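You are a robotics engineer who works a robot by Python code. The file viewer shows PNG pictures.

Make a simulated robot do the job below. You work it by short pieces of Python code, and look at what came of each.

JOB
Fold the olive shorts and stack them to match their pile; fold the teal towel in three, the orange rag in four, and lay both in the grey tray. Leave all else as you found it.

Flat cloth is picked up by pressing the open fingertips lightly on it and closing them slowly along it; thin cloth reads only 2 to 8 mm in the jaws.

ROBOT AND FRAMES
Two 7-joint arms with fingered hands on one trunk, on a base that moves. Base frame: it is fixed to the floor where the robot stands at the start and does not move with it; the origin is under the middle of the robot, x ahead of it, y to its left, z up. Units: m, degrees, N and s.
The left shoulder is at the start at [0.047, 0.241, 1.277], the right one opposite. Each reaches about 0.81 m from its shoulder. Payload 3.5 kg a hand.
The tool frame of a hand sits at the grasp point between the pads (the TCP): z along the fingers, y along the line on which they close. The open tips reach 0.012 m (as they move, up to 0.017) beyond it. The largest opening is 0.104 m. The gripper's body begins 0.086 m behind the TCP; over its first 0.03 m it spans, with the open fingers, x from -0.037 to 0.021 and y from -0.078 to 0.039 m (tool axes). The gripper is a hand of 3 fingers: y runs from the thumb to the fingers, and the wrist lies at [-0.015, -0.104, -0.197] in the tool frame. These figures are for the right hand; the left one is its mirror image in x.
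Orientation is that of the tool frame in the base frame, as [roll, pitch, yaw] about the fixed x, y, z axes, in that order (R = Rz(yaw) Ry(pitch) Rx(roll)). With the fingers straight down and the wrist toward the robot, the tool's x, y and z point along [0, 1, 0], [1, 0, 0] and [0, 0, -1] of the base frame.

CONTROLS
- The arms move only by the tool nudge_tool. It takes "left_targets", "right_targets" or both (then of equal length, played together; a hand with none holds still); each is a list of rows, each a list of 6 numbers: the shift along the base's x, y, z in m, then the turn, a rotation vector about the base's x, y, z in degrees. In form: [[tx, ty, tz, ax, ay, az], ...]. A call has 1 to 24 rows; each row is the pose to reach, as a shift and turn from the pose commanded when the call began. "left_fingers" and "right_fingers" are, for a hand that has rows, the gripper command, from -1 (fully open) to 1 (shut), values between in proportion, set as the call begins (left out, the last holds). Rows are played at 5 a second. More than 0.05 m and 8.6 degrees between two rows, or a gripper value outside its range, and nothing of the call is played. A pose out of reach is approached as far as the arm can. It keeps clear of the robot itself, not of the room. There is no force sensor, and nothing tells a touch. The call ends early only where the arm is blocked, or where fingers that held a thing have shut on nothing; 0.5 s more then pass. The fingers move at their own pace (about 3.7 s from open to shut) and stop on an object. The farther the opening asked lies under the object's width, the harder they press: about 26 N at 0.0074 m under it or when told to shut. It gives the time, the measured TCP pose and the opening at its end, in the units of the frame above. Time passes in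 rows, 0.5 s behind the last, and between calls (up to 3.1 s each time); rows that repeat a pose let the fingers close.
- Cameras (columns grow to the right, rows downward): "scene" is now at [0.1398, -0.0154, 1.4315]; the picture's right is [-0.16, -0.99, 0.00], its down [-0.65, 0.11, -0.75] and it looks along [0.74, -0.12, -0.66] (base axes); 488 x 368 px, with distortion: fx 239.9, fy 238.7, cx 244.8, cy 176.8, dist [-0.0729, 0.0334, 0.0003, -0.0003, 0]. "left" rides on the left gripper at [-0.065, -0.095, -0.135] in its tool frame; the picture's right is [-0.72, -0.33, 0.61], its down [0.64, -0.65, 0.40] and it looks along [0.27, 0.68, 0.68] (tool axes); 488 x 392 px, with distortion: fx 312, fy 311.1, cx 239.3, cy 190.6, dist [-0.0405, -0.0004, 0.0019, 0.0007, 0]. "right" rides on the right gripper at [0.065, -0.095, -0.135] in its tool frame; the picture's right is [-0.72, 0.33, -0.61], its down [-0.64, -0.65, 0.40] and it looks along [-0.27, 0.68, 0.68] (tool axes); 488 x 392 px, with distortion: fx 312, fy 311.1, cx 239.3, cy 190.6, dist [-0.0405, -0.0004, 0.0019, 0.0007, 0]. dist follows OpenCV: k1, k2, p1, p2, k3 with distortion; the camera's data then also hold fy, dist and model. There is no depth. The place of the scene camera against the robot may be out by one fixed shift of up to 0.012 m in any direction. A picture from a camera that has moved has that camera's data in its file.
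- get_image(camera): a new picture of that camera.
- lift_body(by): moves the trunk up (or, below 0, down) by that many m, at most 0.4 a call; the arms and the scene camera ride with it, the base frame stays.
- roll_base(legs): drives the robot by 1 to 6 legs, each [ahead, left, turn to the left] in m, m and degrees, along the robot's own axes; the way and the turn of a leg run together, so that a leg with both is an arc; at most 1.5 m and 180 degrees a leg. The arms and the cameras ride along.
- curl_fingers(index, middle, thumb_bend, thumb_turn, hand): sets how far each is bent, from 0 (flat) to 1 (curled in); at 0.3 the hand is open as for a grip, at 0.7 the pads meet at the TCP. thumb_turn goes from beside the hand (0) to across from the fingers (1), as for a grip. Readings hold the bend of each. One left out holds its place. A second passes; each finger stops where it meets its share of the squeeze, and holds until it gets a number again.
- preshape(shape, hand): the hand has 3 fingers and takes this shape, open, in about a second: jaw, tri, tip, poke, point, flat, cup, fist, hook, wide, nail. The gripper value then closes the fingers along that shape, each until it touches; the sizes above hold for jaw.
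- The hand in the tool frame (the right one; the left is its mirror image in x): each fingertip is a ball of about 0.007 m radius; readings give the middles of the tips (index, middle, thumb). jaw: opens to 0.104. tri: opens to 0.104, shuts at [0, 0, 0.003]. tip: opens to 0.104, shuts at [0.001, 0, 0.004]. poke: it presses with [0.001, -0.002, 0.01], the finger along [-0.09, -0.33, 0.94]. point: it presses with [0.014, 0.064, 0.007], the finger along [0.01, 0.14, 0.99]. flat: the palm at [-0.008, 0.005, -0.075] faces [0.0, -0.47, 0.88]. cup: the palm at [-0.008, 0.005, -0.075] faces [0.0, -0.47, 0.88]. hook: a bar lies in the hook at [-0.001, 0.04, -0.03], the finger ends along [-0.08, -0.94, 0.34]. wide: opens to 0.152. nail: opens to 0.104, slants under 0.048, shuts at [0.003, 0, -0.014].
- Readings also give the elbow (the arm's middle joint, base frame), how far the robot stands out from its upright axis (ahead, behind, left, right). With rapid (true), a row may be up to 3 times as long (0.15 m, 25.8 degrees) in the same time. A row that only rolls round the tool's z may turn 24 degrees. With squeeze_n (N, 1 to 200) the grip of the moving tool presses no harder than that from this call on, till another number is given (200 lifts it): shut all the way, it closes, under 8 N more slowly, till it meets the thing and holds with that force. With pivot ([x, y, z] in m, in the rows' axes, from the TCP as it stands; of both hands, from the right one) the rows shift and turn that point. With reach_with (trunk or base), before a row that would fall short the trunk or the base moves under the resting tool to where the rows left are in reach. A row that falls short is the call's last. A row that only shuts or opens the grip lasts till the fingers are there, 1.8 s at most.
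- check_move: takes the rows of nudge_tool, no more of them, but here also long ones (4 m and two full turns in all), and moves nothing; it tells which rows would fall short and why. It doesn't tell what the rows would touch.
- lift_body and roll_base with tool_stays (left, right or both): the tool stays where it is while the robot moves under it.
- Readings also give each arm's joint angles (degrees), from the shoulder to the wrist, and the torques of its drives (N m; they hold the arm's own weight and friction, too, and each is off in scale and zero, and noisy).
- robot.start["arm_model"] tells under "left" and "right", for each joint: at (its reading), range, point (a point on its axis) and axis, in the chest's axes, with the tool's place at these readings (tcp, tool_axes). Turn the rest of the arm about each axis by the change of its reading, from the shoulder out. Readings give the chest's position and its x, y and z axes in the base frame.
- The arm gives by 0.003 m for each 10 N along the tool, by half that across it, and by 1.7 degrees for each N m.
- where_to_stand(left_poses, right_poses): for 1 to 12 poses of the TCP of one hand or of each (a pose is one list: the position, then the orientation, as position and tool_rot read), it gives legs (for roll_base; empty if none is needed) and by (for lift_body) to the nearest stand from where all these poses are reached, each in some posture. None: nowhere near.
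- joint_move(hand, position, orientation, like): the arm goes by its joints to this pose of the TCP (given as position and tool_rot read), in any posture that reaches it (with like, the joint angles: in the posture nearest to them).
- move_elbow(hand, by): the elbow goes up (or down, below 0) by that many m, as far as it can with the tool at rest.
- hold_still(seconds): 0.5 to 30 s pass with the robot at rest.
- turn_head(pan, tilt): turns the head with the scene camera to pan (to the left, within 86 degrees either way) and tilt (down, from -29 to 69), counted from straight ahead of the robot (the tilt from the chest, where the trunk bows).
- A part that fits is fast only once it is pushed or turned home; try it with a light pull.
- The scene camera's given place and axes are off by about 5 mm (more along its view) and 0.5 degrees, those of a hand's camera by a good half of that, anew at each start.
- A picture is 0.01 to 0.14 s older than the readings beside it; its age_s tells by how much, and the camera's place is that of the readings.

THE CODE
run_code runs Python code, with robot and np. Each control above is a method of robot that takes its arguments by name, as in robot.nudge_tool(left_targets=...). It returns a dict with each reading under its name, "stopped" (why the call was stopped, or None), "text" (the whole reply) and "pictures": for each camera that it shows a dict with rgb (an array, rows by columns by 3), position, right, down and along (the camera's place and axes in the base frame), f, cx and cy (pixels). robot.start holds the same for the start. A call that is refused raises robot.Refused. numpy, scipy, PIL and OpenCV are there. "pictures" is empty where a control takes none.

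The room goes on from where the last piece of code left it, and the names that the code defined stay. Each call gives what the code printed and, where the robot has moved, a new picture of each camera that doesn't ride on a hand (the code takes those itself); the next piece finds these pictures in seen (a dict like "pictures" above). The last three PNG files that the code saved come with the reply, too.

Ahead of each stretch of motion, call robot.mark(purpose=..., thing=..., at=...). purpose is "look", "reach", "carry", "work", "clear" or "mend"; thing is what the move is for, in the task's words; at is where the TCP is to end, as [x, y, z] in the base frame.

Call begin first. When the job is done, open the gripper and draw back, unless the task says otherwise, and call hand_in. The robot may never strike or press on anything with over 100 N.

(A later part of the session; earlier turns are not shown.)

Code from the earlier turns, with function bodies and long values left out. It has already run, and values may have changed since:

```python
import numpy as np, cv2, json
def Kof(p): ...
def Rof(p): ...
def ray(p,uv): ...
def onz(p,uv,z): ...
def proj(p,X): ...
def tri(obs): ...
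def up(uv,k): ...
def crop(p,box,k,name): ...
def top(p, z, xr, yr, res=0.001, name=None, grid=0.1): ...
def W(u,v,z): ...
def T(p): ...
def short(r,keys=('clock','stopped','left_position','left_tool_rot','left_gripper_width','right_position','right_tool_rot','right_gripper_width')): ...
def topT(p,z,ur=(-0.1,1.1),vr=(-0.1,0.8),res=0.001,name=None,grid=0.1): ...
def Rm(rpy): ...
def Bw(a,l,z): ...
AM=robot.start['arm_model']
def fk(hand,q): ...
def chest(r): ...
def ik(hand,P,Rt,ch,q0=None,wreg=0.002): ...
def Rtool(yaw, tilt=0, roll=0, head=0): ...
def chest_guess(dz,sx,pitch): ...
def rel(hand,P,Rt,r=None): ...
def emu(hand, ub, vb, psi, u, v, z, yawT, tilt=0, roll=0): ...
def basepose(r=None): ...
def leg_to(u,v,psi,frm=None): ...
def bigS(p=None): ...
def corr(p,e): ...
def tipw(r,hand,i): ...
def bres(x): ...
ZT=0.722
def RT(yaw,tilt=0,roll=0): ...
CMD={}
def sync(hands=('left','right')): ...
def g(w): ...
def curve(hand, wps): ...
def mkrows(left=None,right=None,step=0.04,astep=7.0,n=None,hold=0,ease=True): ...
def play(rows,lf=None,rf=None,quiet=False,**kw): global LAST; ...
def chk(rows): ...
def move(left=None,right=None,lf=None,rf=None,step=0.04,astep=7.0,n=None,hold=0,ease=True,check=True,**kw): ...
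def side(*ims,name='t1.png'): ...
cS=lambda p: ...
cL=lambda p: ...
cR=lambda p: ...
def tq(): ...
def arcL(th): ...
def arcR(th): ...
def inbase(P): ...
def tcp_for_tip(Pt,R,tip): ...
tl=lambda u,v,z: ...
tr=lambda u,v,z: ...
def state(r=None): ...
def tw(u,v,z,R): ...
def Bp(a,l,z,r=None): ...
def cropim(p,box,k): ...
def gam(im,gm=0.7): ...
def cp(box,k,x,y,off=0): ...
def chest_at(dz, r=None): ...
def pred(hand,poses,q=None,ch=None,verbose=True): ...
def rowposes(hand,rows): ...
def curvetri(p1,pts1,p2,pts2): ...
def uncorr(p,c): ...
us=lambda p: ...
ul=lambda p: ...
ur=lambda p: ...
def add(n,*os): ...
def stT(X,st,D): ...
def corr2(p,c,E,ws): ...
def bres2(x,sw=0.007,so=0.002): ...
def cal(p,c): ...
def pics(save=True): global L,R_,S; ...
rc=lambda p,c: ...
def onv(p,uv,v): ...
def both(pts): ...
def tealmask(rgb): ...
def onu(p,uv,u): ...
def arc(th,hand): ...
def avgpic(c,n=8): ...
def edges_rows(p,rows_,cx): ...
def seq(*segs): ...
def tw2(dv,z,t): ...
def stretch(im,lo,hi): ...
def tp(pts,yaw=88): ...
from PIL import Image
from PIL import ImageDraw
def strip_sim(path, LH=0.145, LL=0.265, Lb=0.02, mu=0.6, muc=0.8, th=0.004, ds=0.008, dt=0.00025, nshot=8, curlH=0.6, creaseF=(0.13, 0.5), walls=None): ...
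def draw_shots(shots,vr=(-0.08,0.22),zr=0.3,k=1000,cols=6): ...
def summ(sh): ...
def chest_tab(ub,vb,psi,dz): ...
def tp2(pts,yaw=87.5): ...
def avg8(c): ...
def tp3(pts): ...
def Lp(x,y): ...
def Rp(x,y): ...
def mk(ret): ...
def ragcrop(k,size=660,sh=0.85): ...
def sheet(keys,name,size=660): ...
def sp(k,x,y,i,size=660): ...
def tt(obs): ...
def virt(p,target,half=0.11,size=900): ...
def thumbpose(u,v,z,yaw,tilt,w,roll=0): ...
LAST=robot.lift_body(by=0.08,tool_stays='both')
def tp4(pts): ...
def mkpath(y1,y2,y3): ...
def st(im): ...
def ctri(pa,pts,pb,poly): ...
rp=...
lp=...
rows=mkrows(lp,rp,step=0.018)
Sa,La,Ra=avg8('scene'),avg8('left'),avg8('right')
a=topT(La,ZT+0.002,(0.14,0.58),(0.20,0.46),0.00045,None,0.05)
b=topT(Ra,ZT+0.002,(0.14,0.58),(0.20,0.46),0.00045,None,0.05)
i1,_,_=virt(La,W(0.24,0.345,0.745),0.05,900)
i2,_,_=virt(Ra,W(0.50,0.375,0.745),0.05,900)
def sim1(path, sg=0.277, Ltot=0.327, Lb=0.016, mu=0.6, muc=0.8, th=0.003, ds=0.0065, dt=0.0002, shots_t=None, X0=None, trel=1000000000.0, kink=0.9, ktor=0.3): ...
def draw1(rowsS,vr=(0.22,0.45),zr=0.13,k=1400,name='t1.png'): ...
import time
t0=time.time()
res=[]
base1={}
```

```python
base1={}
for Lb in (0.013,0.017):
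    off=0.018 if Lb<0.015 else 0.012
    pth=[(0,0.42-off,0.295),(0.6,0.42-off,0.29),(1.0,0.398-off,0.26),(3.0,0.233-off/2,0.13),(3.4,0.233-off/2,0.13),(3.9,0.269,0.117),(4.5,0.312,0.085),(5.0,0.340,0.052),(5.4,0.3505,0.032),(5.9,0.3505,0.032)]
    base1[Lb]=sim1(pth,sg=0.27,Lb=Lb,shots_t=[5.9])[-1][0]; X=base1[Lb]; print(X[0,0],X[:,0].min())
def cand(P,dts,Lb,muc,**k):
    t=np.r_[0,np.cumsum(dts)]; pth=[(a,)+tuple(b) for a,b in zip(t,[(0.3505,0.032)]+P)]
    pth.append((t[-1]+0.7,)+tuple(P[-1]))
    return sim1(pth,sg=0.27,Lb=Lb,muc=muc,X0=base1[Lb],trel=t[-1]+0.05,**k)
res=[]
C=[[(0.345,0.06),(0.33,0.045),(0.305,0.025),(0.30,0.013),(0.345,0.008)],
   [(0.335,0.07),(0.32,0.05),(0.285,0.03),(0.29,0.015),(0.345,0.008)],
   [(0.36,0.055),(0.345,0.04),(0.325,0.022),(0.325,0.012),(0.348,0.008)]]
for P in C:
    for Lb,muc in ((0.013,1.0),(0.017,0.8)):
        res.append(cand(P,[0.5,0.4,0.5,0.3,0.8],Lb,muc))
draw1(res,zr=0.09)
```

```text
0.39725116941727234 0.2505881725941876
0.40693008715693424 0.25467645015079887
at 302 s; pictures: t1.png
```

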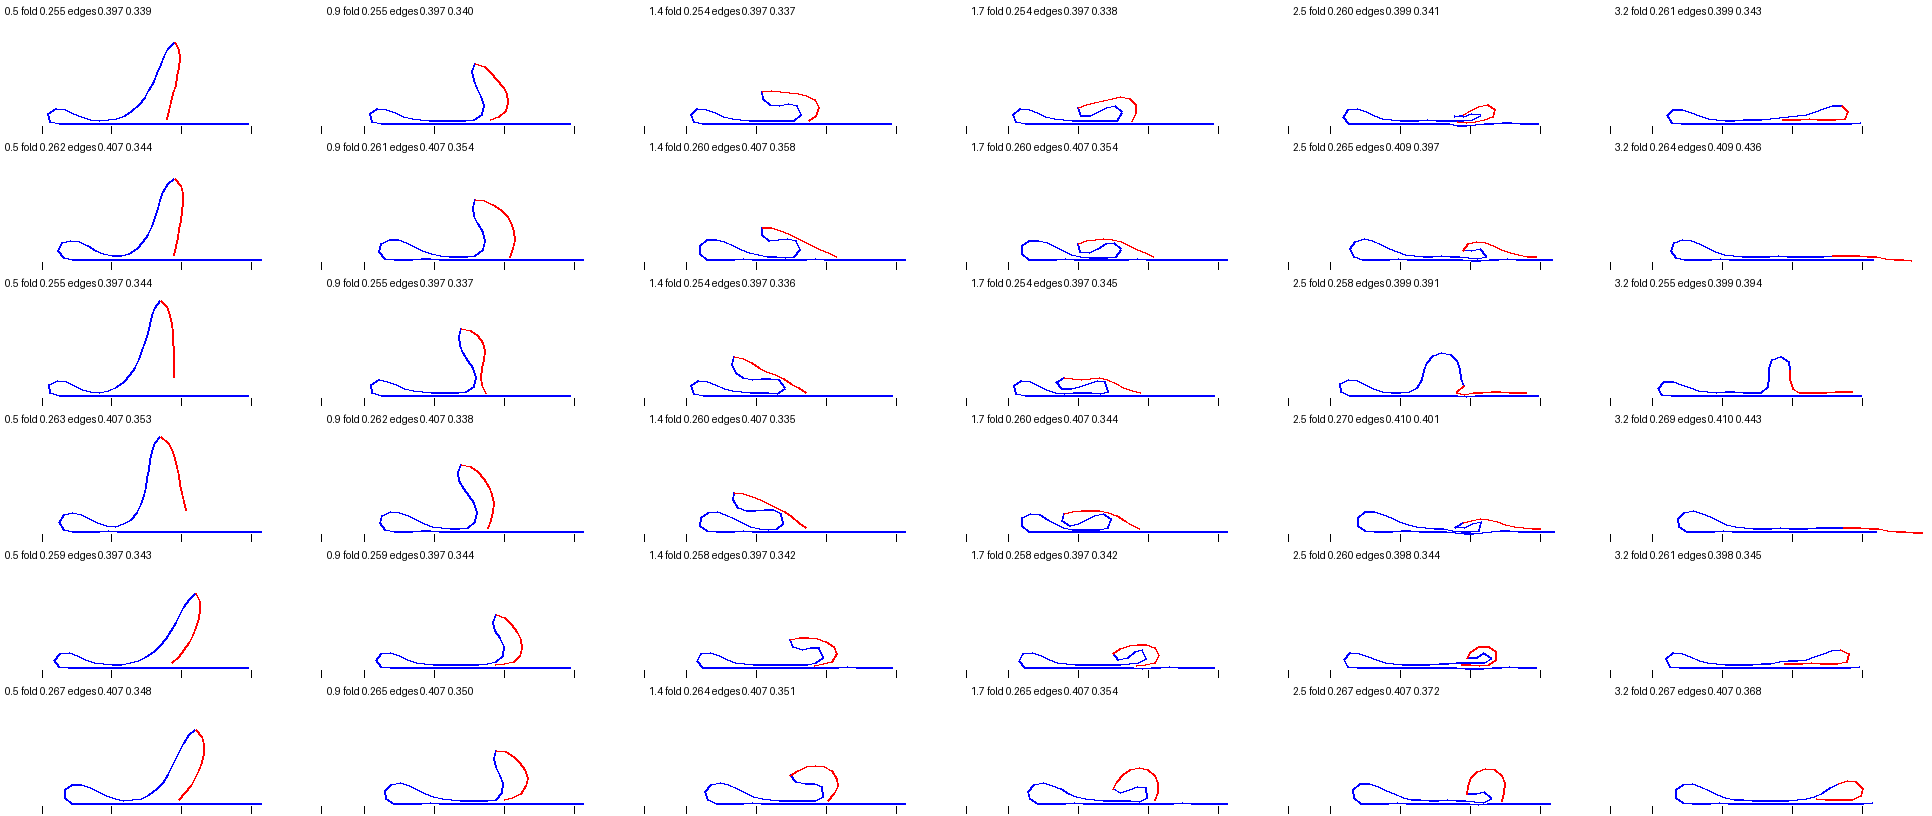

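```python
import multiprocessing as mp, os
print(os.cpu_count())
def mkbase(L,Lb):
    dv=0.057-L; off=0.014 if Lb<0.015 else 0.012
    pth=[(0,0.42-off,0.295+dv),(0.6,0.42-off,0.29+dv),(1.0,0.398-off,0.26+dv),(3.0,0.233-off/2,0.13+dv),(3.4,0.233-off/2,0.13+dv),(3.9,0.269+dv*.25,0.117+dv),(4.5,0.312+dv*.65,0.085+dv*.8),(5.0,0.340+dv*.95,0.052+dv*.4),(5.4,0.3505+dv,0.032),(5.9,0.3505+dv,0.032)]
    return sim1(pth,sg=0.327-L,Lb=Lb,shots_t=[5.9])[-1][0]
VAR=[(0.07,0.013,1.0),(0.057,0.017,0.8),(0.045,0.013,1.0),(0.07,0.017,1.0)]
B2={v:mkbase(*v[:2]) for v in VAR}
def cand2(P,v,mu=0.5,speed=0.09):
    L,Lb,muc=v; dv=0.057-L
    Q=np.array([(0.3505+dv,0.032)]+[(a+dv*c,b+dv*d) for a,b,c,d in P])
    t=np.r_[0,np.cumsum(np.linalg.norm(np.diff(Q,axis=0),axis=1)/speed)]
    pth=[(a,)+tuple(b) for a,b in zip(t,Q)]; pth.append((t[-1]+0.7,)+tuple(Q[-1]))
    return sim1(pth,sg=0.327-L,Lb=Lb,mu=mu,muc=muc,X0=B2[v],trel=t[-1]+0.05)
Pa=[(0.285,0.105,.4,.9),(0.275,0.06,.6,.5),(0.235,0.022,1,0),(0.29,0.016,1,0),(0.345,0.014,1,0)]
res=[cand2(Pa,v) for v in VAR]
Pb=[(0.29,0.10,.4,.9),(0.30,0.062,.8,.3),(0.26,0.025,1,0),(0.30,0.018,1,0),(0.345,0.014,1,0)]
res+=[cand2(Pb,v) for v in VAR]
draw1(res,vr=(0.18,0.44),zr=0.09)
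```

```text
2
at 302 s; pictures: t1.png
```

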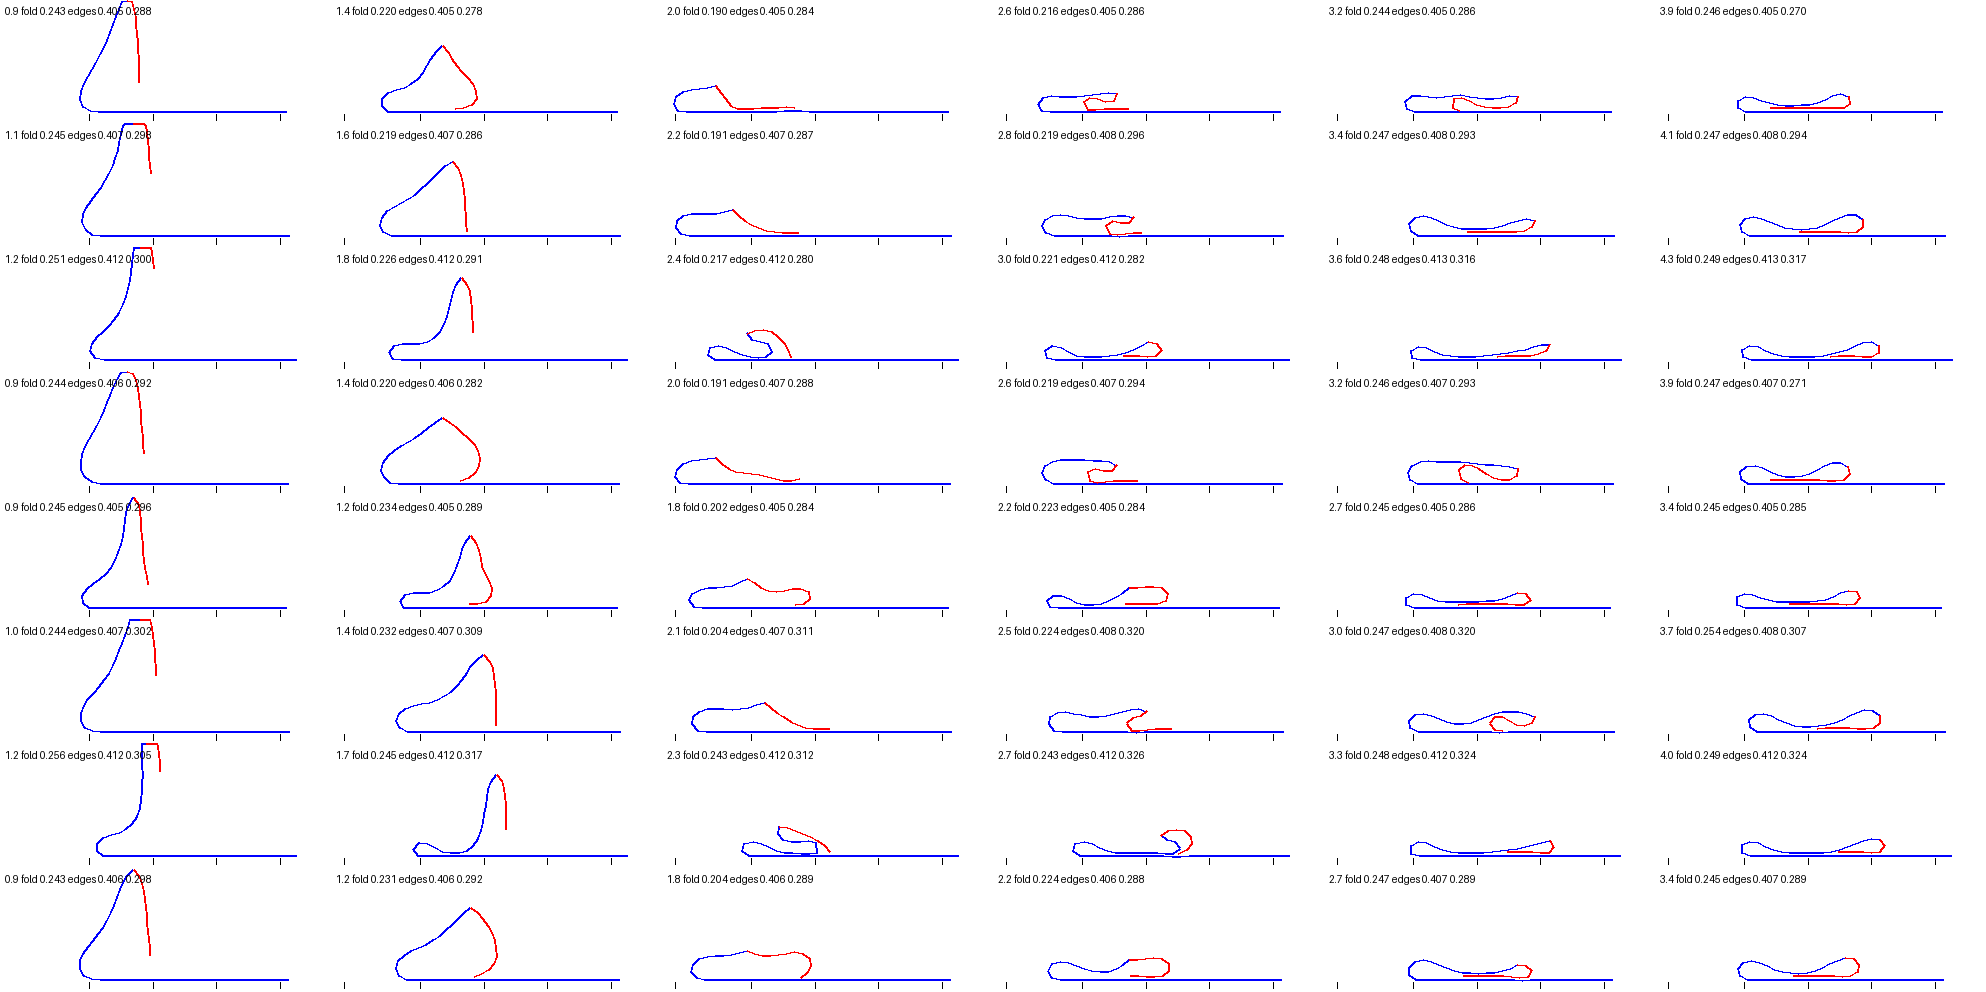

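```python
def splaybase(L,Lb,muc,hc,kink):
    dv=0.057-L
    Q=np.array([(0.3505+dv,0.032),(0.275+dv*.4,0.105+dv*.9),(0.265+dv*.4,L+0.008),(0.265+dv*.4-0.55*L,0.55*L),(0.265+dv*.4-L-0.005,hc)])
    t=np.r_[0,np.cumsum(np.linalg.norm(np.diff(Q,axis=0),axis=1)/0.1)]
    s=sim1([(a,)+tuple(b) for a,b in zip(t,Q)]+[(t[-1]+.2,)+tuple(Q[-1])],sg=0.327-L,Lb=Lb,mu=0.5,muc=muc,X0=B2[(L,0.013,1.0)],kink=kink,shots_t=[t[-1]+.2])
    X=s[-1][0]; v0=Q[-1][0]; T1=(0.345+dv-v0)/0.09
    s+=sim1([(0,v0,hc),(T1,0.345+dv,hc),(T1+.5,0.345+dv,hc)],sg=0.327-L,Lb=Lb,mu=0.5,muc=muc,X0=X,kink=kink,shots_t=[T1*.3,T1,T1+.5],trel=T1+.02)
    return s
t0=time.time(); res=[]
for L in (0.07,0.045):
    for hc,kink in ((0.008,0.3),(0.012,0.3),(0.016,0.3),(0.012,0.9)):
        res.append(splaybase(L,0.014,0.7,hc,kink)+splaybase(L,0.014,1.1,hc,kink))
draw1(res,vr=(0.15,0.43),zr=0.06); print(time.time()-t0)
```

```text
54.72824478149414
at 302 s; pictures: t1.png
```

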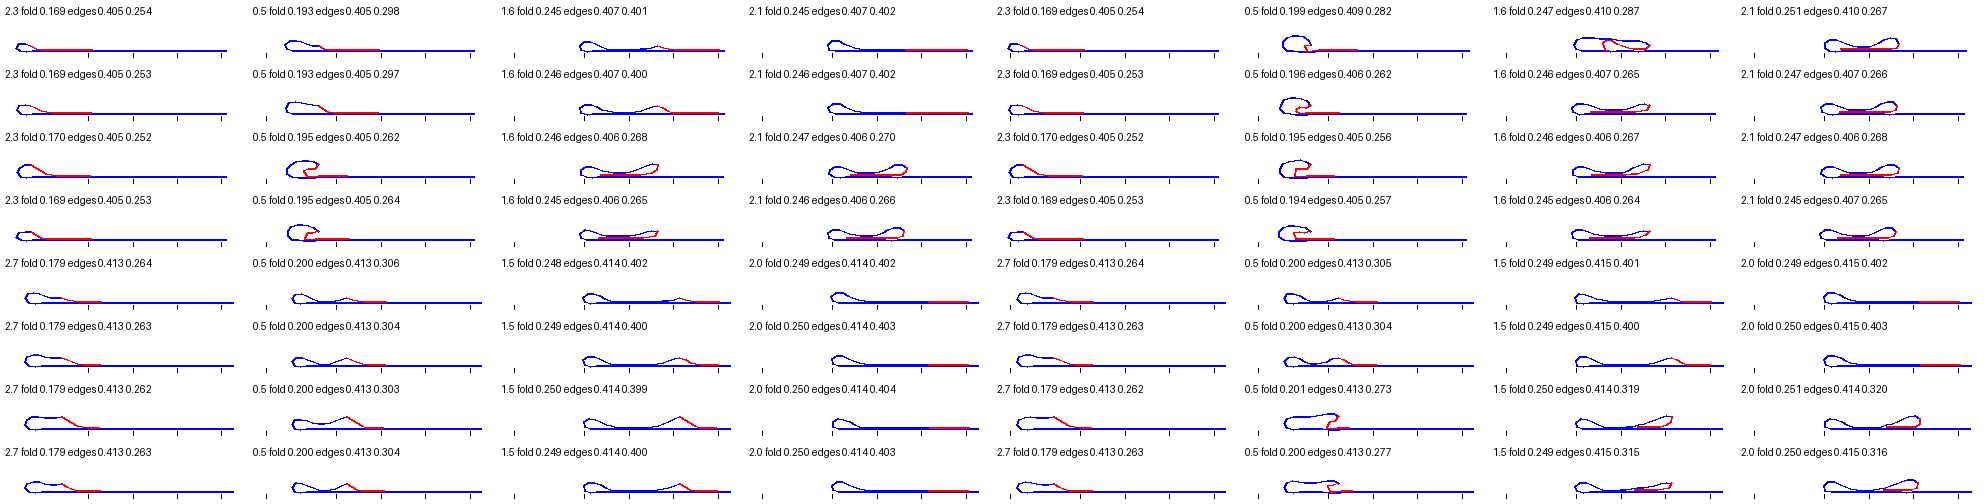

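```python
def best(hand,P,R,ch,starts=None,n=14):
    rng=np.random.default_rng(0); rg=np.array(AM[hand]['range']); out=[]
    S0=[np.array(LAST[hand+'_joint angles'],float)]+[np.array([rng.uniform(10,90),rng.uniform(0,60),rng.uniform(-80,20),rng.uniform(30,120),rng.uniform(-60,60),rng.uniform(-110,0),rng.uniform(-60,100)]) for _ in range(n)]
    for q0 in S0:
        q,e,pp=ik(hand,P,R,ch,q0=q0,wreg=0.003)
        out.append((e,q,T(pp[3]).round(3),np.min(np.r_[q-rg[:,0],rg[:,1]-q])))
    ok=[o for o in out if o[0]<0.002]
    if not ok: return 'NO',min(o[0] for o in out)
    o=max(ok,key=lambda o:min(o[3],20)/100+min(o[2][2],0.95)); return o[1],o[2],o[3]
ch0=chest(LAST)
print('pick')
for uc in (0.38,0.44):
  for v in (0.24,0.30,0.35,0.39):
    print(uc,v,'L',best('left',W(uc,v,0.733),RT(0),ch0,n=6),'R',best('right',W(uc,v,0.733),RT(180),ch0,n=6))
print('tray')
for ub,vb,dz in ((0.72,-0.19,-0.2),(0.76,-0.19,-0.25),(0.70,-0.15,-0.2)):
    ch=chest_tab(ub,vb,90,dz)
    for u,z in ((0.70,0.91),(0.84,0.742)):
        for v in (0.375,0.485):
            print(ub,vb,dz,u,z,v,'L',best('left',W(u,v,z),RT(0),ch,n=6),'R',best('right',W(u,v,z),RT(180),ch,n=6))
```

```text
pick
0.38 0.24 L (array([ 63.,  35., -84.,  94.,  83., -47., -41.]), array([0.053, 0.102, 1.003]), np.float64(50.0)) R (array([ 67.,  14., -89.,  82.,  76., -45., -28.]), array([0.731, 0.141, 0.997]), np.float64(37.0))
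0.38 0.3 L (array([ 61.,  27., -72.,  78.,  87., -56., -54.]), array([0.09 , 0.114, 0.988]), np.float64(50.0)) R (array([ 54.,   3., -56.,  64.,  64., -65., -50.]), array([0.674, 0.11 , 0.951]), np.float64(26.0))
0.38 0.35 L (array([ 62.,  18., -64.,  59.,  87., -63., -65.]), array([0.135, 0.13 , 0.987]), np.float64(41.0)) R (array([ 65.,  -3., -63.,  40.,  80., -59., -63.]), array([0.64 , 0.142, 0.997]), np.float64(20.0))
0.38 0.39 L (array([ 59.,  -3., -14.,  37.,  45., -80., -84.]), array([0.228, 0.134, 0.981]), np.float64(20.0)) R ('NO', 0.0078)
0.44 0.24 L (array([ 66.,  26., -88.,  90.,  79., -45., -33.]), array([0.097, 0.126, 1.001]), np.float64(49.0)) R (array([ 67.,  25., -88.,  89.,  79., -45., -32.]), array([0.784, 0.128, 1.001]), np.float64(48.0))
0.44 0.3 L (array([ 63.,  18., -75.,  73.,  83., -54., -48.]), array([0.134, 0.129, 0.986]), np.float64(41.0)) R (array([ 63.,  17., -75.,  72.,  83., -54., -48.]), array([0.748, 0.131, 0.986]), np.float64(40.0))
0.44 0.35 L (array([ 64.,   9., -65.,  53.,  84., -61., -62.]), array([0.18 , 0.139, 0.988]), np.float64(32.0)) R (array([ 56.,   3., -46.,  52.,  66., -69., -64.]), array([0.68 , 0.122, 0.964]), np.float64(26.0))
0.44 0.39 L (array([ 74.,  -2., -79.,  23., -72.,  59., 100.]), array([0.243, 0.161, 1.031]), np.float64(21.0)) R (array([ 74.,  -4., -79.,  20., -72.,  59.,  99.]), array([0.633, 0.16 , 1.033]), np.float64(18.0))
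tray
0.72 -0.19 -0.2 0.7 0.91 0.375 L (array([ 90.,  16., -59.,  71.,  92., -82., -40.]), array([0.419, 0.191, 1.02 ]), np.float64(33.0)) R (array([ 81.,   2., -39.,  67.,  71., -94., -41.]), array([0.954, 0.188, 0.983]), np.float64(21.0))
0.72 -0.19 -0.2 0.7 0.91 0.485 L ('NO', 0.0132) R ('NO', 0.0172)
0.72 -0.19 -0.2 0.84 0.742 0.375 L (array([ 86., -10., -85.,  36., -76.,  56., 124.]), array([0.559, 0.18 , 0.991]), np.float64(13.0)) R (array([ 78.,  30., -72.,  70., -80.,  66., 119.]), array([1.088, 0.152, 0.965]), np.float64(49.0))
0.72 -0.19 -0.2 0.84 0.742 0.485 L ('NO', 0.0423) R ('NO', 0.015)
0.76 -0.19 -0.25 0.7 0.91 0.375 L (array([ 97.,  25., -56.,  84.,  97., -87., -33.]), array([0.414, 0.216, 0.985]), np.float64(28.0)) R (array([100.,   7., -60.,  72.,  90., -82., -28.]), array([1.011, 0.236, 0.998]), np.float64(30.0))
0.76 -0.19 -0.25 0.7 0.91 0.485 L (array([107.,   2., -47.,  27.,  85., -94., -65.]), array([0.53 , 0.236, 1.04 ]), np.float64(21.0)) R ('NO', 0.0098)
0.76 -0.19 -0.25 0.84 0.742 0.375 L (array([ 92.,   7., -82.,  69., -86.,  59., 144.]), array([0.508, 0.227, 0.947]), np.float64(28.0)) R (array([ 83.,  31., -69.,  85., -86.,  69., 135.]), array([1.135, 0.186, 0.921]), np.float64(37.0))
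0.76 -0.19 -0.25 0.84 0.742 0.485 L ('NO', 0.0134) R (array([ 95.,   8., -75.,  30., -71.,  74., 105.]), array([1.018, 0.231, 0.967]), np.float64(28.0))
0.7 -0.15 -0.2 0.7 0.91 0.375 L (array([ 89.,  19., -63.,  83.,  92., -78., -30.]), array([0.386, 0.228, 1.018]), np.float64(37.0)) R (array([ 77.,   9., -40.,  83.,  74., -95., -32.]), array([0.969, 0.218, 0.96 ]), np.float64(20.0))
0.7 -0.15 -0.2 0.7 0.91 0.485 L (array([103.,  -1., -76.,  26., -70.,  80., 116.]), array([0.495, 0.24 , 1.083]), np.float64(22.0)) R (array([103.,  -1., -76.,  26., -70.,  79., 116.]), array([0.906, 0.24 , 1.082]), np.float64(22.0))
0.7 -0.15 -0.2 0.84 0.742 0.375 L (array([ 86.,  -5., -89.,  53., -82.,  52., 139.]), array([0.516, 0.224, 0.986]), np.float64(18.0)) R (array([ 72.,  38., -67.,  84., -85.,  67., 124.]), array([1.106, 0.162, 0.952]), np.float64(48.0))
0.7 -0.15 -0.2 0.84 0.742 0.485 L ('NO', 0.0282) R (array([ 78.,   7., -30.,  28.,  67., -85., -85.]), array([0.964, 0.223, 0.969]), np.float64(26.0))
at 302 s; pictures: none, as the robot has not moved
```

```python
robot.mark(purpose='mend',thing='orange rag',at=list(map(float,W(0.502,0.270,ZT+0.045))))
l0,r0=CMD['left'],CMD['right']
rows=seq(dict(left=[(l0[0]+[0,0,0.002],l0[1])],right=[(r0[0]+[0,0,0.002],r0[1])],n=4,ease=False),
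         dict(left=[(W(0.232,0.328,ZT+0.058),RT(97,2)),(W(0.227,0.285,ZT+0.062),RT(95,4)),(W(0.223,0.257,ZT+0.045),RT(93,5))],
              right=[(W(0.509,0.365,ZT+0.060),RT(87,2)),(W(0.505,0.31,ZT+0.063),RT(90,4)),(W(0.502,0.270,ZT+0.045),RT(92,5))],step=0.025))
chk(rows); pred('left',rowposes('left',rows)); pred('right',rowposes('right',rows))
play(rows,lf=g(0.03),rf=g(0.03))
pics(); 
Sa,La,Ra=avg8('scene'),avg8('left'),avg8('right')
topT(Sa,ZT+0.002,(0.1,0.65),(0.15,0.5),0.0005,'t1.png',0.05)
a=topT(La,ZT+0.002,(0.14,0.58),(0.18,0.46),0.00045,None,0.05)
b=topT(Ra,ZT+0.002,(0.14,0.58),(0.18,0.46),0.00045,None,0.05)
side(a,b,name='t2.png')
```

```text
10 rows: every row is in reach
left fingertips at the last pose, as now bent (base frame): [[0.834, -0.576, 0.764], [0.815, -0.578, 0.764], [0.826, -0.584, 0.764]]
right fingertips at the last pose, as now bent (base frame): [[1.09, -0.502, 0.762], [1.107, -0.502, 0.763], [1.099, -0.513, 0.763]]
left end q [  7.  26. -20. 125.   1. -76.  34.] maxerr 0.0 elbow end [ 0.08  -0.099  0.88 ] lowest [ 0.097 -0.054  0.879]
right end q [ 46.  25. -73. 113.   3. -86.  73.] maxerr 0.0 elbow end [0.787 0.065 0.933] lowest [0.787 0.065 0.933]
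t 305.1 stopped None
left T [0.2231 0.2566 0.7673] err [ 0.1 -0.4  0.3] rot [174.8, -0.3, -165.0] w 0.031 q [6.4, 25.4, -19.7, 125.2, 0.7, -75.7, 33.4]
right T [0.5023 0.27   0.7668] err [ 0.3  0.1 -0.2] rot [175.0, -0.2, -166.3] w 0.0302 q [45.8, 25.0, -72.0, 113.0, 2.3, -86.4, 72.6]
elbows [ 0.082 -0.101  0.879] [0.787 0.063 0.932]
noise 1.0505829622140794
noise 4.288289638343541
noise 3.627741026236124
at 305 s; pictures: scene, h.png, t1.png, t2.png
```

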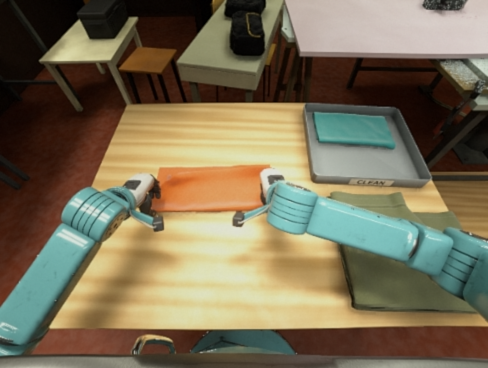

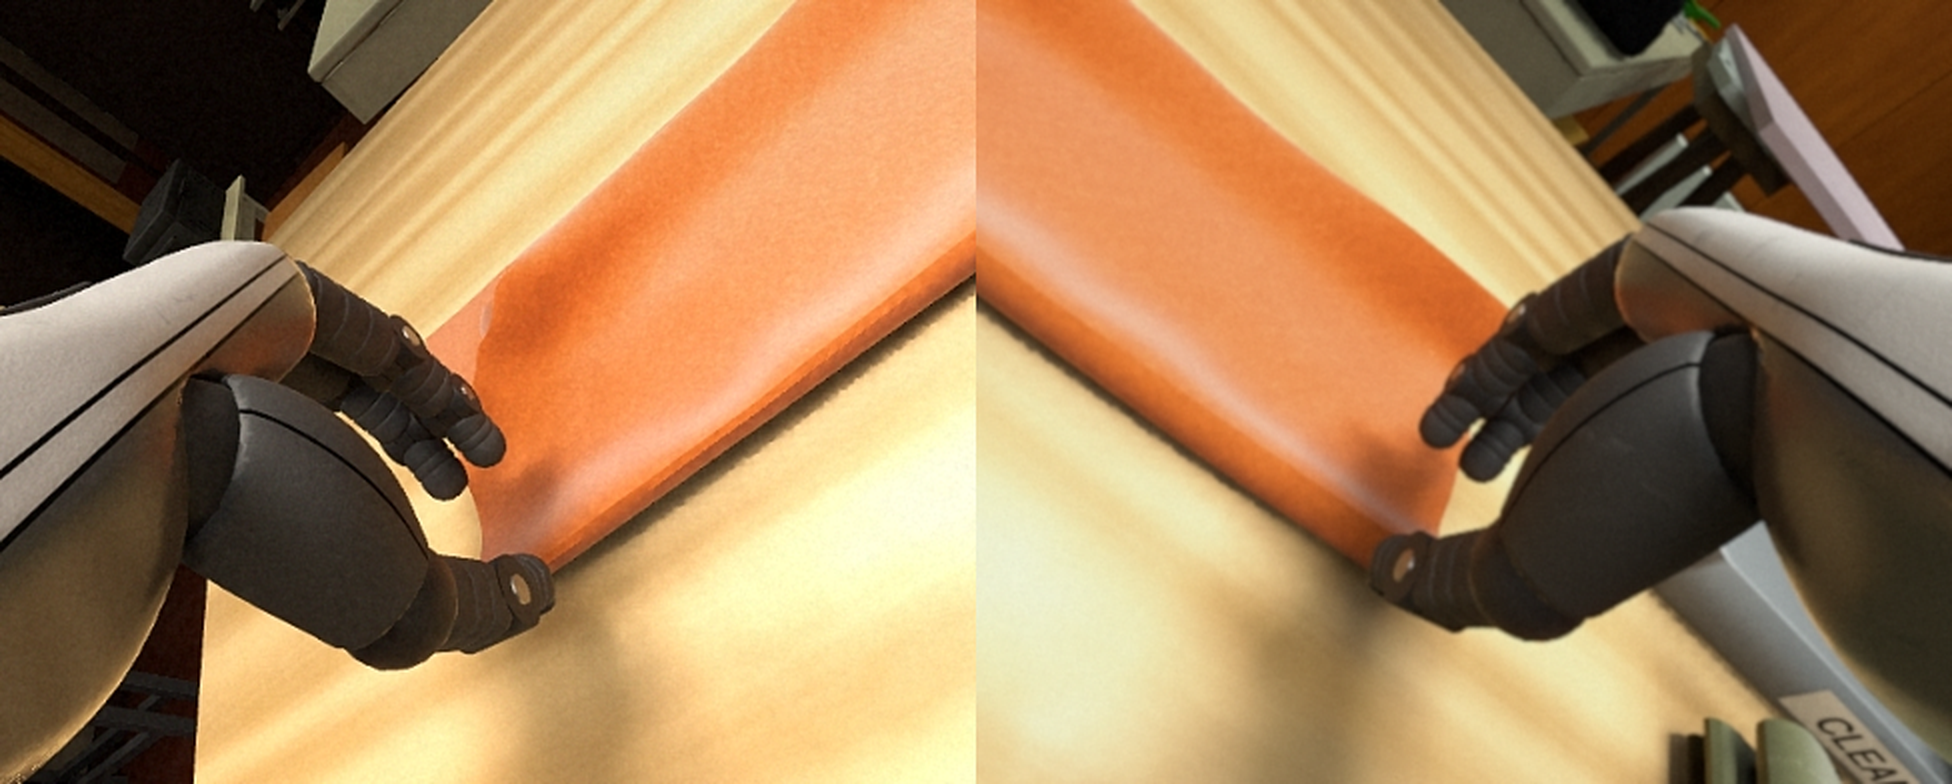

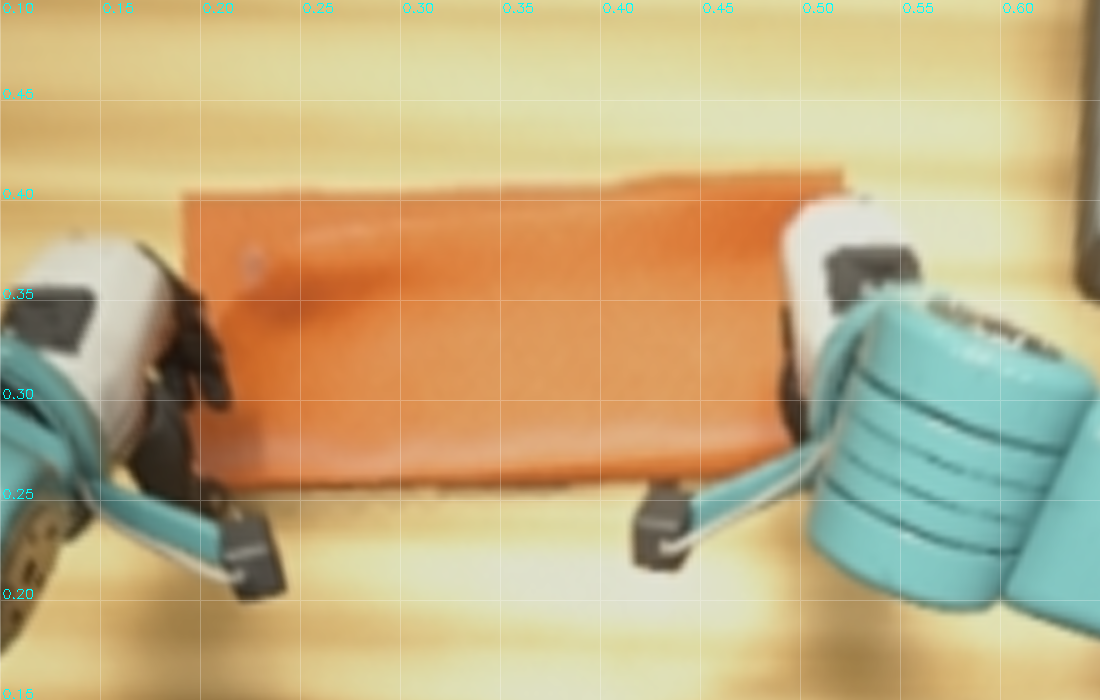

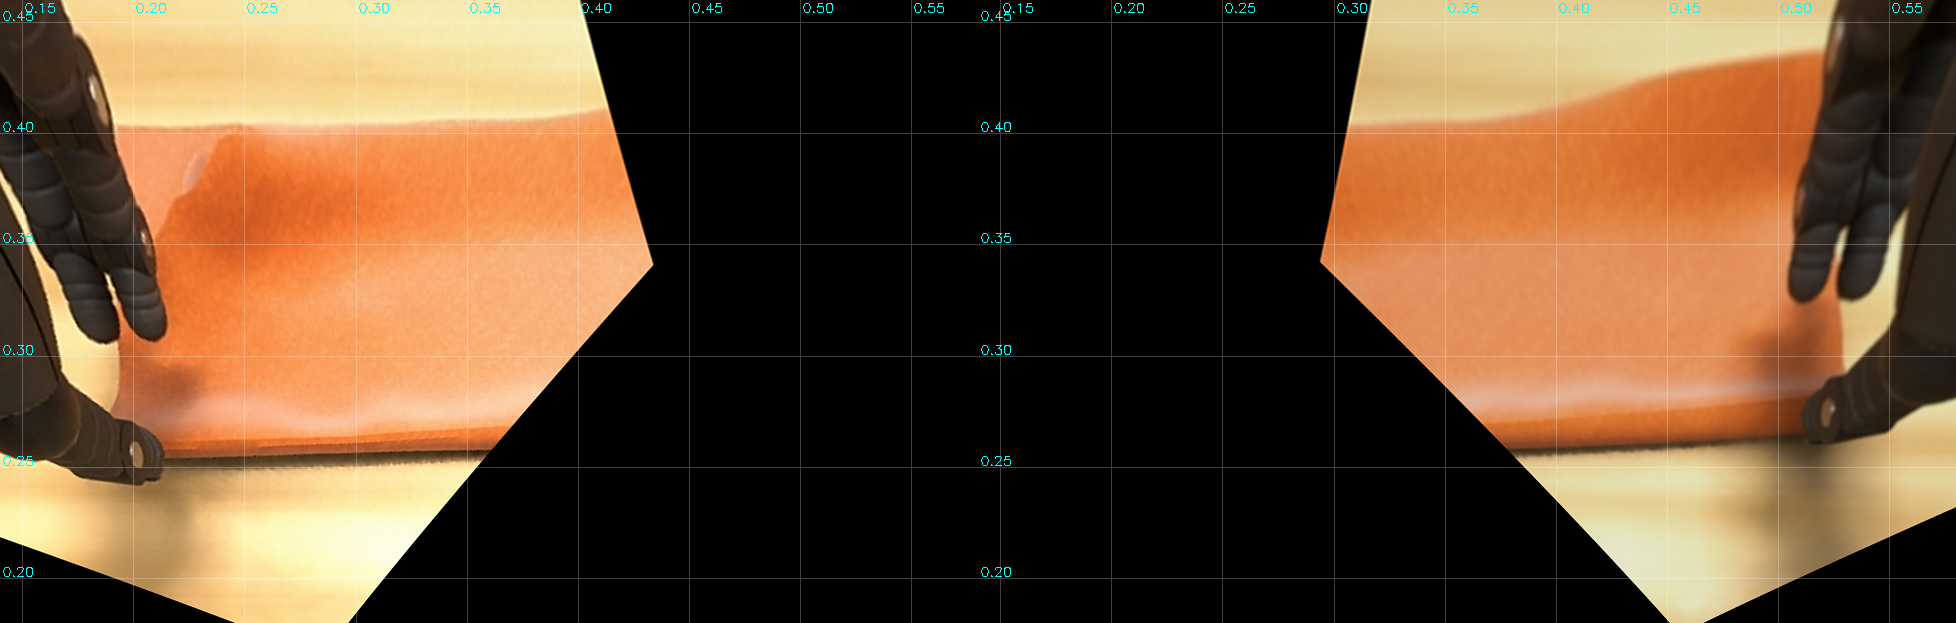

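```python
for h in ('left','right'):
    ft=np.array(LAST[h+'_fingertips']); print(h,ft.tolist())
    for tilt in (0,5):
        R=RT(92,tilt); print(tilt,[(T(W(0.3,0.3,0.7335)+R@f)-[0.3,0.3,ZT+0.007]).round(4).tolist() for f in ft])
# fold nose and side edges from the hand cameras
for p,pts in ((La,[(600,551),(700,480),(800,402),(483,540)]),(Ra,[(1350-976,557),(1250-976,490),(1150-976,422),(1443-976,515)])):
    print([T(onz(p,up(x,2),ZT+0.006)).round(4).tolist() for x in pts])
```

```text
left [[-0.0061, 0.0224, 0.0041], [0.0116, 0.0219, 0.004], [0.0006, -0.0232, 0.0028]]
0 [[0.0053, 0.0226, 0.0004], [-0.0124, 0.0215, 0.0005], [0.0002, -0.0232, 0.0017]]
5 [[0.0053, 0.0229, 0.0024], [-0.0124, 0.0217, 0.0024], [0.0002, -0.0229, -0.0003]]
right [[0.006, 0.0224, 0.0039], [-0.0109, 0.0222, 0.0042], [-0.0002, -0.0232, 0.003]]
0 [[-0.0068, 0.0222, 0.0006], [0.0101, 0.0226, 0.0003], [0.001, -0.0232, 0.0015]]
5 [[-0.0068, 0.0224, 0.0026], [0.0101, 0.0228, 0.0023], [0.001, -0.0228, -0.0005]]
[[0.2342, 0.2488, 0.728], [0.2712, 0.2501, 0.728], [0.3059, 0.2529, 0.728], [0.1951, 0.2776, 0.728]]
[[0.5024, 0.2622, 0.728], [0.4656, 0.2596, 0.728], [0.4324, 0.2574, 0.728], [0.5269, 0.2984, 0.728]]
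at 305 s; pictures: none, as the robot has not moved
```

```python
robot.mark(purpose='mend',thing='orange rag',at=list(map(float,W(0.502,0.272,0.7335))))
move(left=[(W(0.223,0.2585,0.7335),RT(93,5))],right=[(W(0.502,0.272,0.7335),RT(92,5))],n=4)
l0,r0=CMD['left'],CMD['right']
move(left=[l0],right=[r0],n=7,lf=1,rf=1,ease=False,check=False)
pics()
print(LAST['left_fingertips'],LAST['right_fingertips'])
La,Ra=avg8('left'),avg8('right')
i1,_,_=virt(La,W(0.23,0.262,0.73),0.05,900); i2,_,_=virt(Ra,W(0.495,0.275,0.73),0.05,900)
side(i1,i2,name='t3.png')
```

```text
t 306.4 stopped None
left T [0.2235 0.2586 0.7349] err [0.5 0.2 1.4] rot [174.8, -0.2, -164.9] w 0.031 q [4.9, 24.5, -20.5, 119.6, -1.3, -69.2, 34.0]
right T [0.502 0.272 0.734] err [ 0.  -0.   0.5] rot [175.1, -0.2, -166.3] w 0.0302 q [44.4, 24.6, -74.2, 107.6, 0.0, -81.0, 74.6]
elbows [ 0.087 -0.108  0.877] [0.784 0.058 0.926]
t 309.6 stopped None
left T [0.224  0.2588 0.7349] err [0.9 0.5 1.4] rot [174.7, -0.2, -165.0] w 0.0 q [4.8, 24.5, -20.5, 119.6, -1.4, -69.0, 34.1]
right T [0.5019 0.2721 0.7349] err [-0.1  0.1  1.4] rot [175.1, -0.2, -166.3] w 0.0 q [44.5, 24.6, -74.1, 107.8, 0.0, -81.1, 74.6]
elbows [ 0.087 -0.108  0.877] [0.784 0.058 0.927]
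[[-0.0062, 0.0011, 0.0044], [0.0113, 0.0017, 0.0038], [-0.0005, -0.012, 0.0035]] [[0.0056, 0.0021, 0.0044], [-0.0119, 0.0018, 0.0055], [0.0002, -0.0111, 0.0041]]
noise 3.5290203178130617
noise 8.955267965407286
at 310 s; pictures: scene, h.png, t3.png
```

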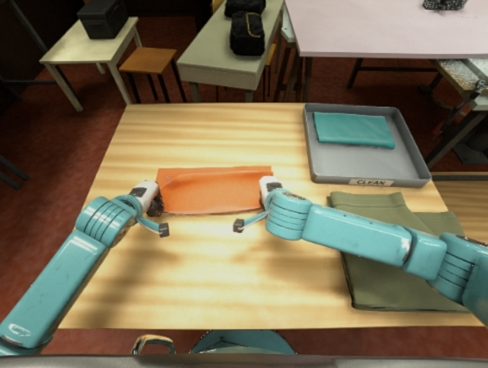

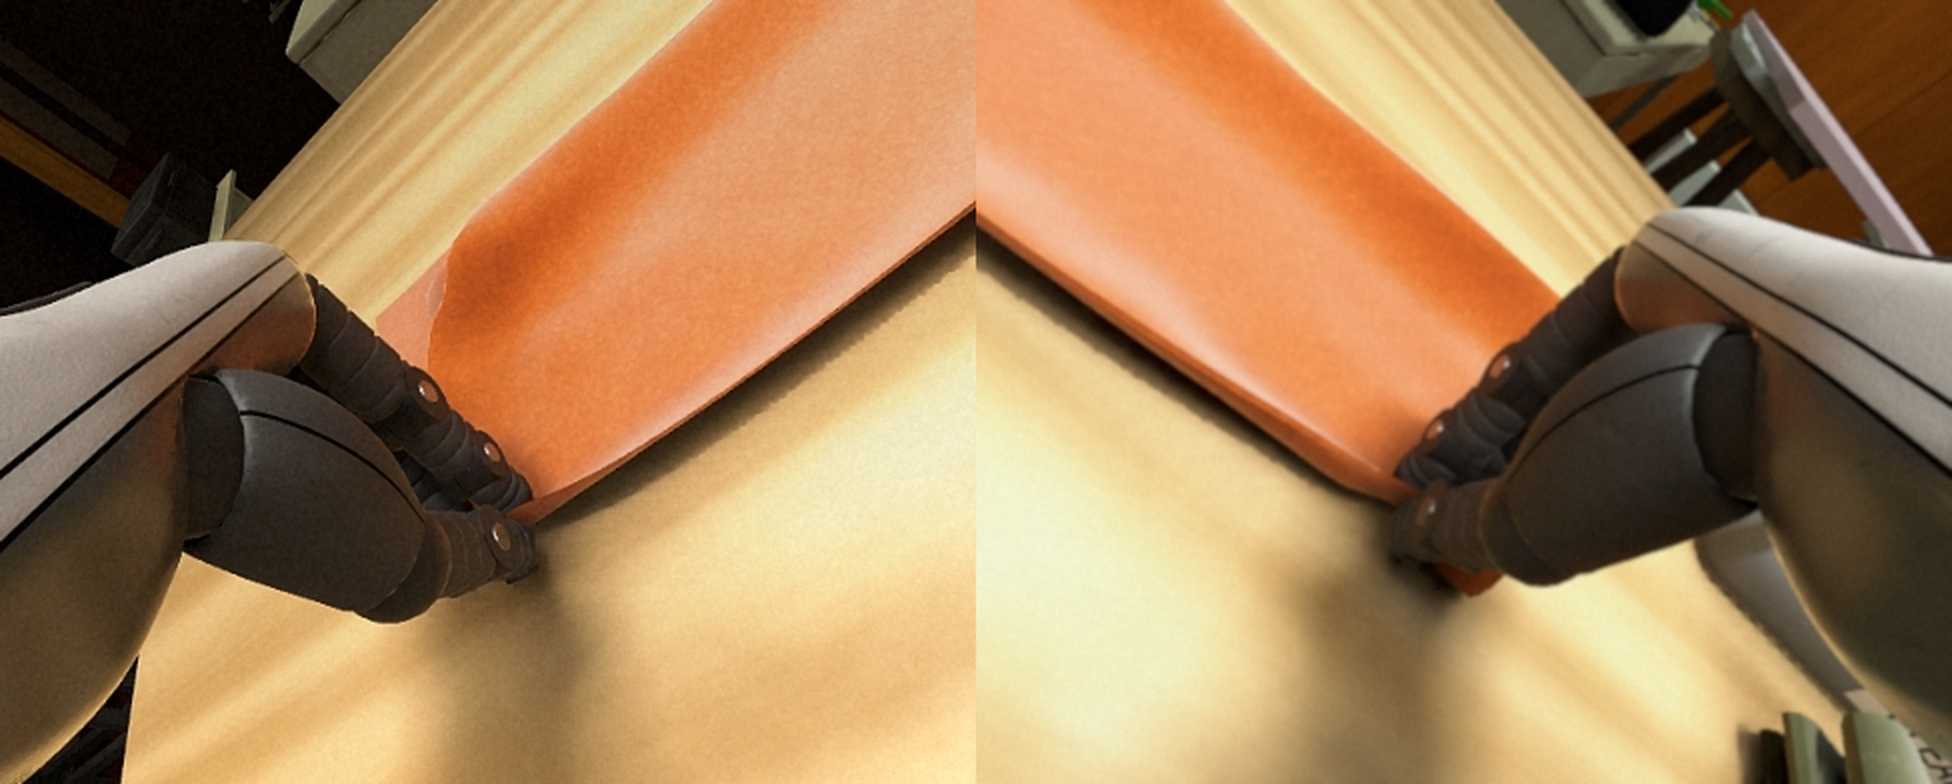

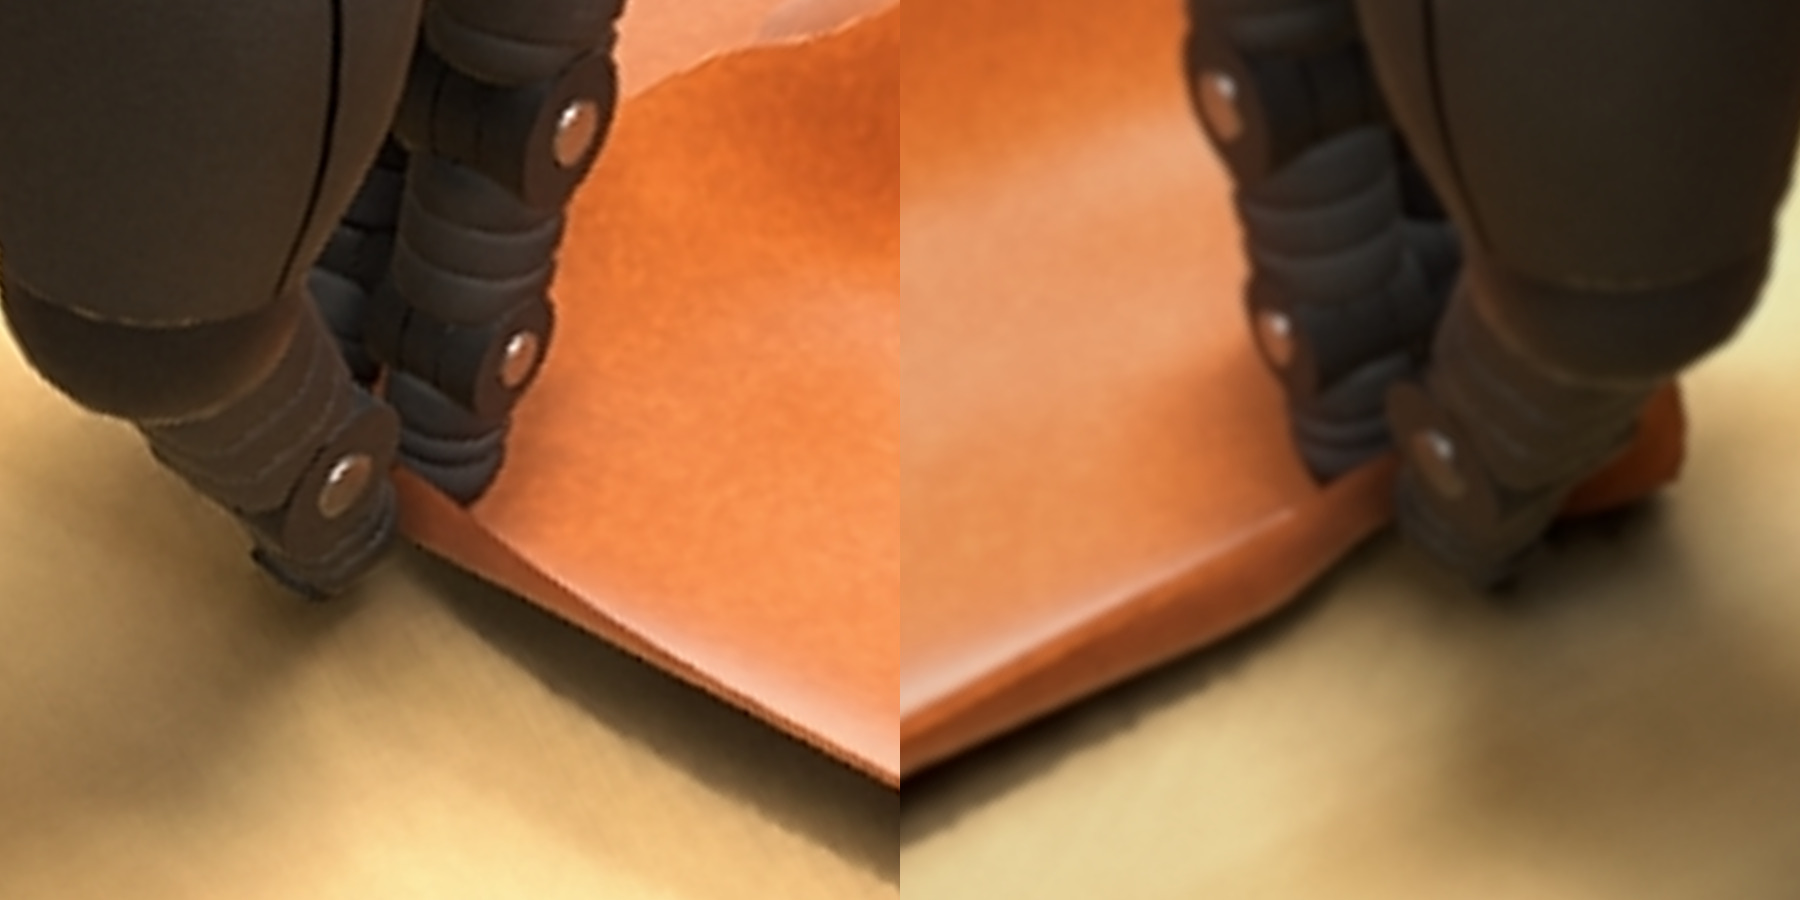

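```python
lp=[(W(0.223,0.268,0.765),RT(93,5)),(W(0.224,0.305,0.835),RT(93,8)),(W(0.235,0.355,0.895),RT(92,12)),(W(0.262,0.385,0.922),RT(91,15))]
rp=[(W(0.502,0.2815,0.765),RT(92,5)),(W(0.503,0.317,0.835),RT(91,8)),(W(0.514,0.362,0.895),RT(90,12)),(W(0.541,0.385,0.922),RT(89,15))]
robot.mark(purpose='mend',thing='orange rag',at=list(map(float,rp[-1][0])))
rows=mkrows(lp,rp,step=0.025); chk(rows)
pred('left',rowposes('left',rows)); pred('right',rowposes('right',rows))
play(rows)
pics(); 
Sa=avg8('scene')
i1,_,_=virt(Sa,W(0.40,0.39,0.83),0.22,1100); Image.fromarray(i1).save('t1.png')
```

```text
12 rows: every row is in reach
left fingertips at the last pose, as now bent (base frame): [[0.844, -0.441, 0.919], [0.828, -0.444, 0.919], [0.841, -0.455, 0.915]]
right fingertips at the last pose, as now bent (base frame): [[1.105, -0.384, 0.918], [1.122, -0.38, 0.917], [1.114, -0.395, 0.915]]
left end q [ 38.  17. -23. 116.   5. -88.  28.] maxerr 0.0 elbow end [0.125 0.051 0.913] lowest [ 0.086 -0.103  0.877]
right end q [ 63.  26. -60. 111.  14. -89.  63.] maxerr 0.0 elbow end [0.796 0.122 1.001] lowest [0.785 0.062 0.93 ]
t 312.5 stopped None
left T [0.2626 0.3852 0.9221] err [0.6 0.3 0.1] rot [164.8, -0.3, -167.0] w 0.0 q [38.3, 17.2, -22.8, 116.5, 4.9, -88.5, 27.9]
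right T [0.5412 0.3854 0.9219] err [ 0.1  0.5 -0.1] rot [164.8, 0.0, -169.1] w 0.0 q [62.9, 26.3, -60.1, 111.2, 13.3, -89.5, 63.0]
elbows [0.124 0.051 0.913] [0.795 0.123 0.999]
noise 1.052305864021855
at 313 s; pictures: scene, h.png, t1.png
```

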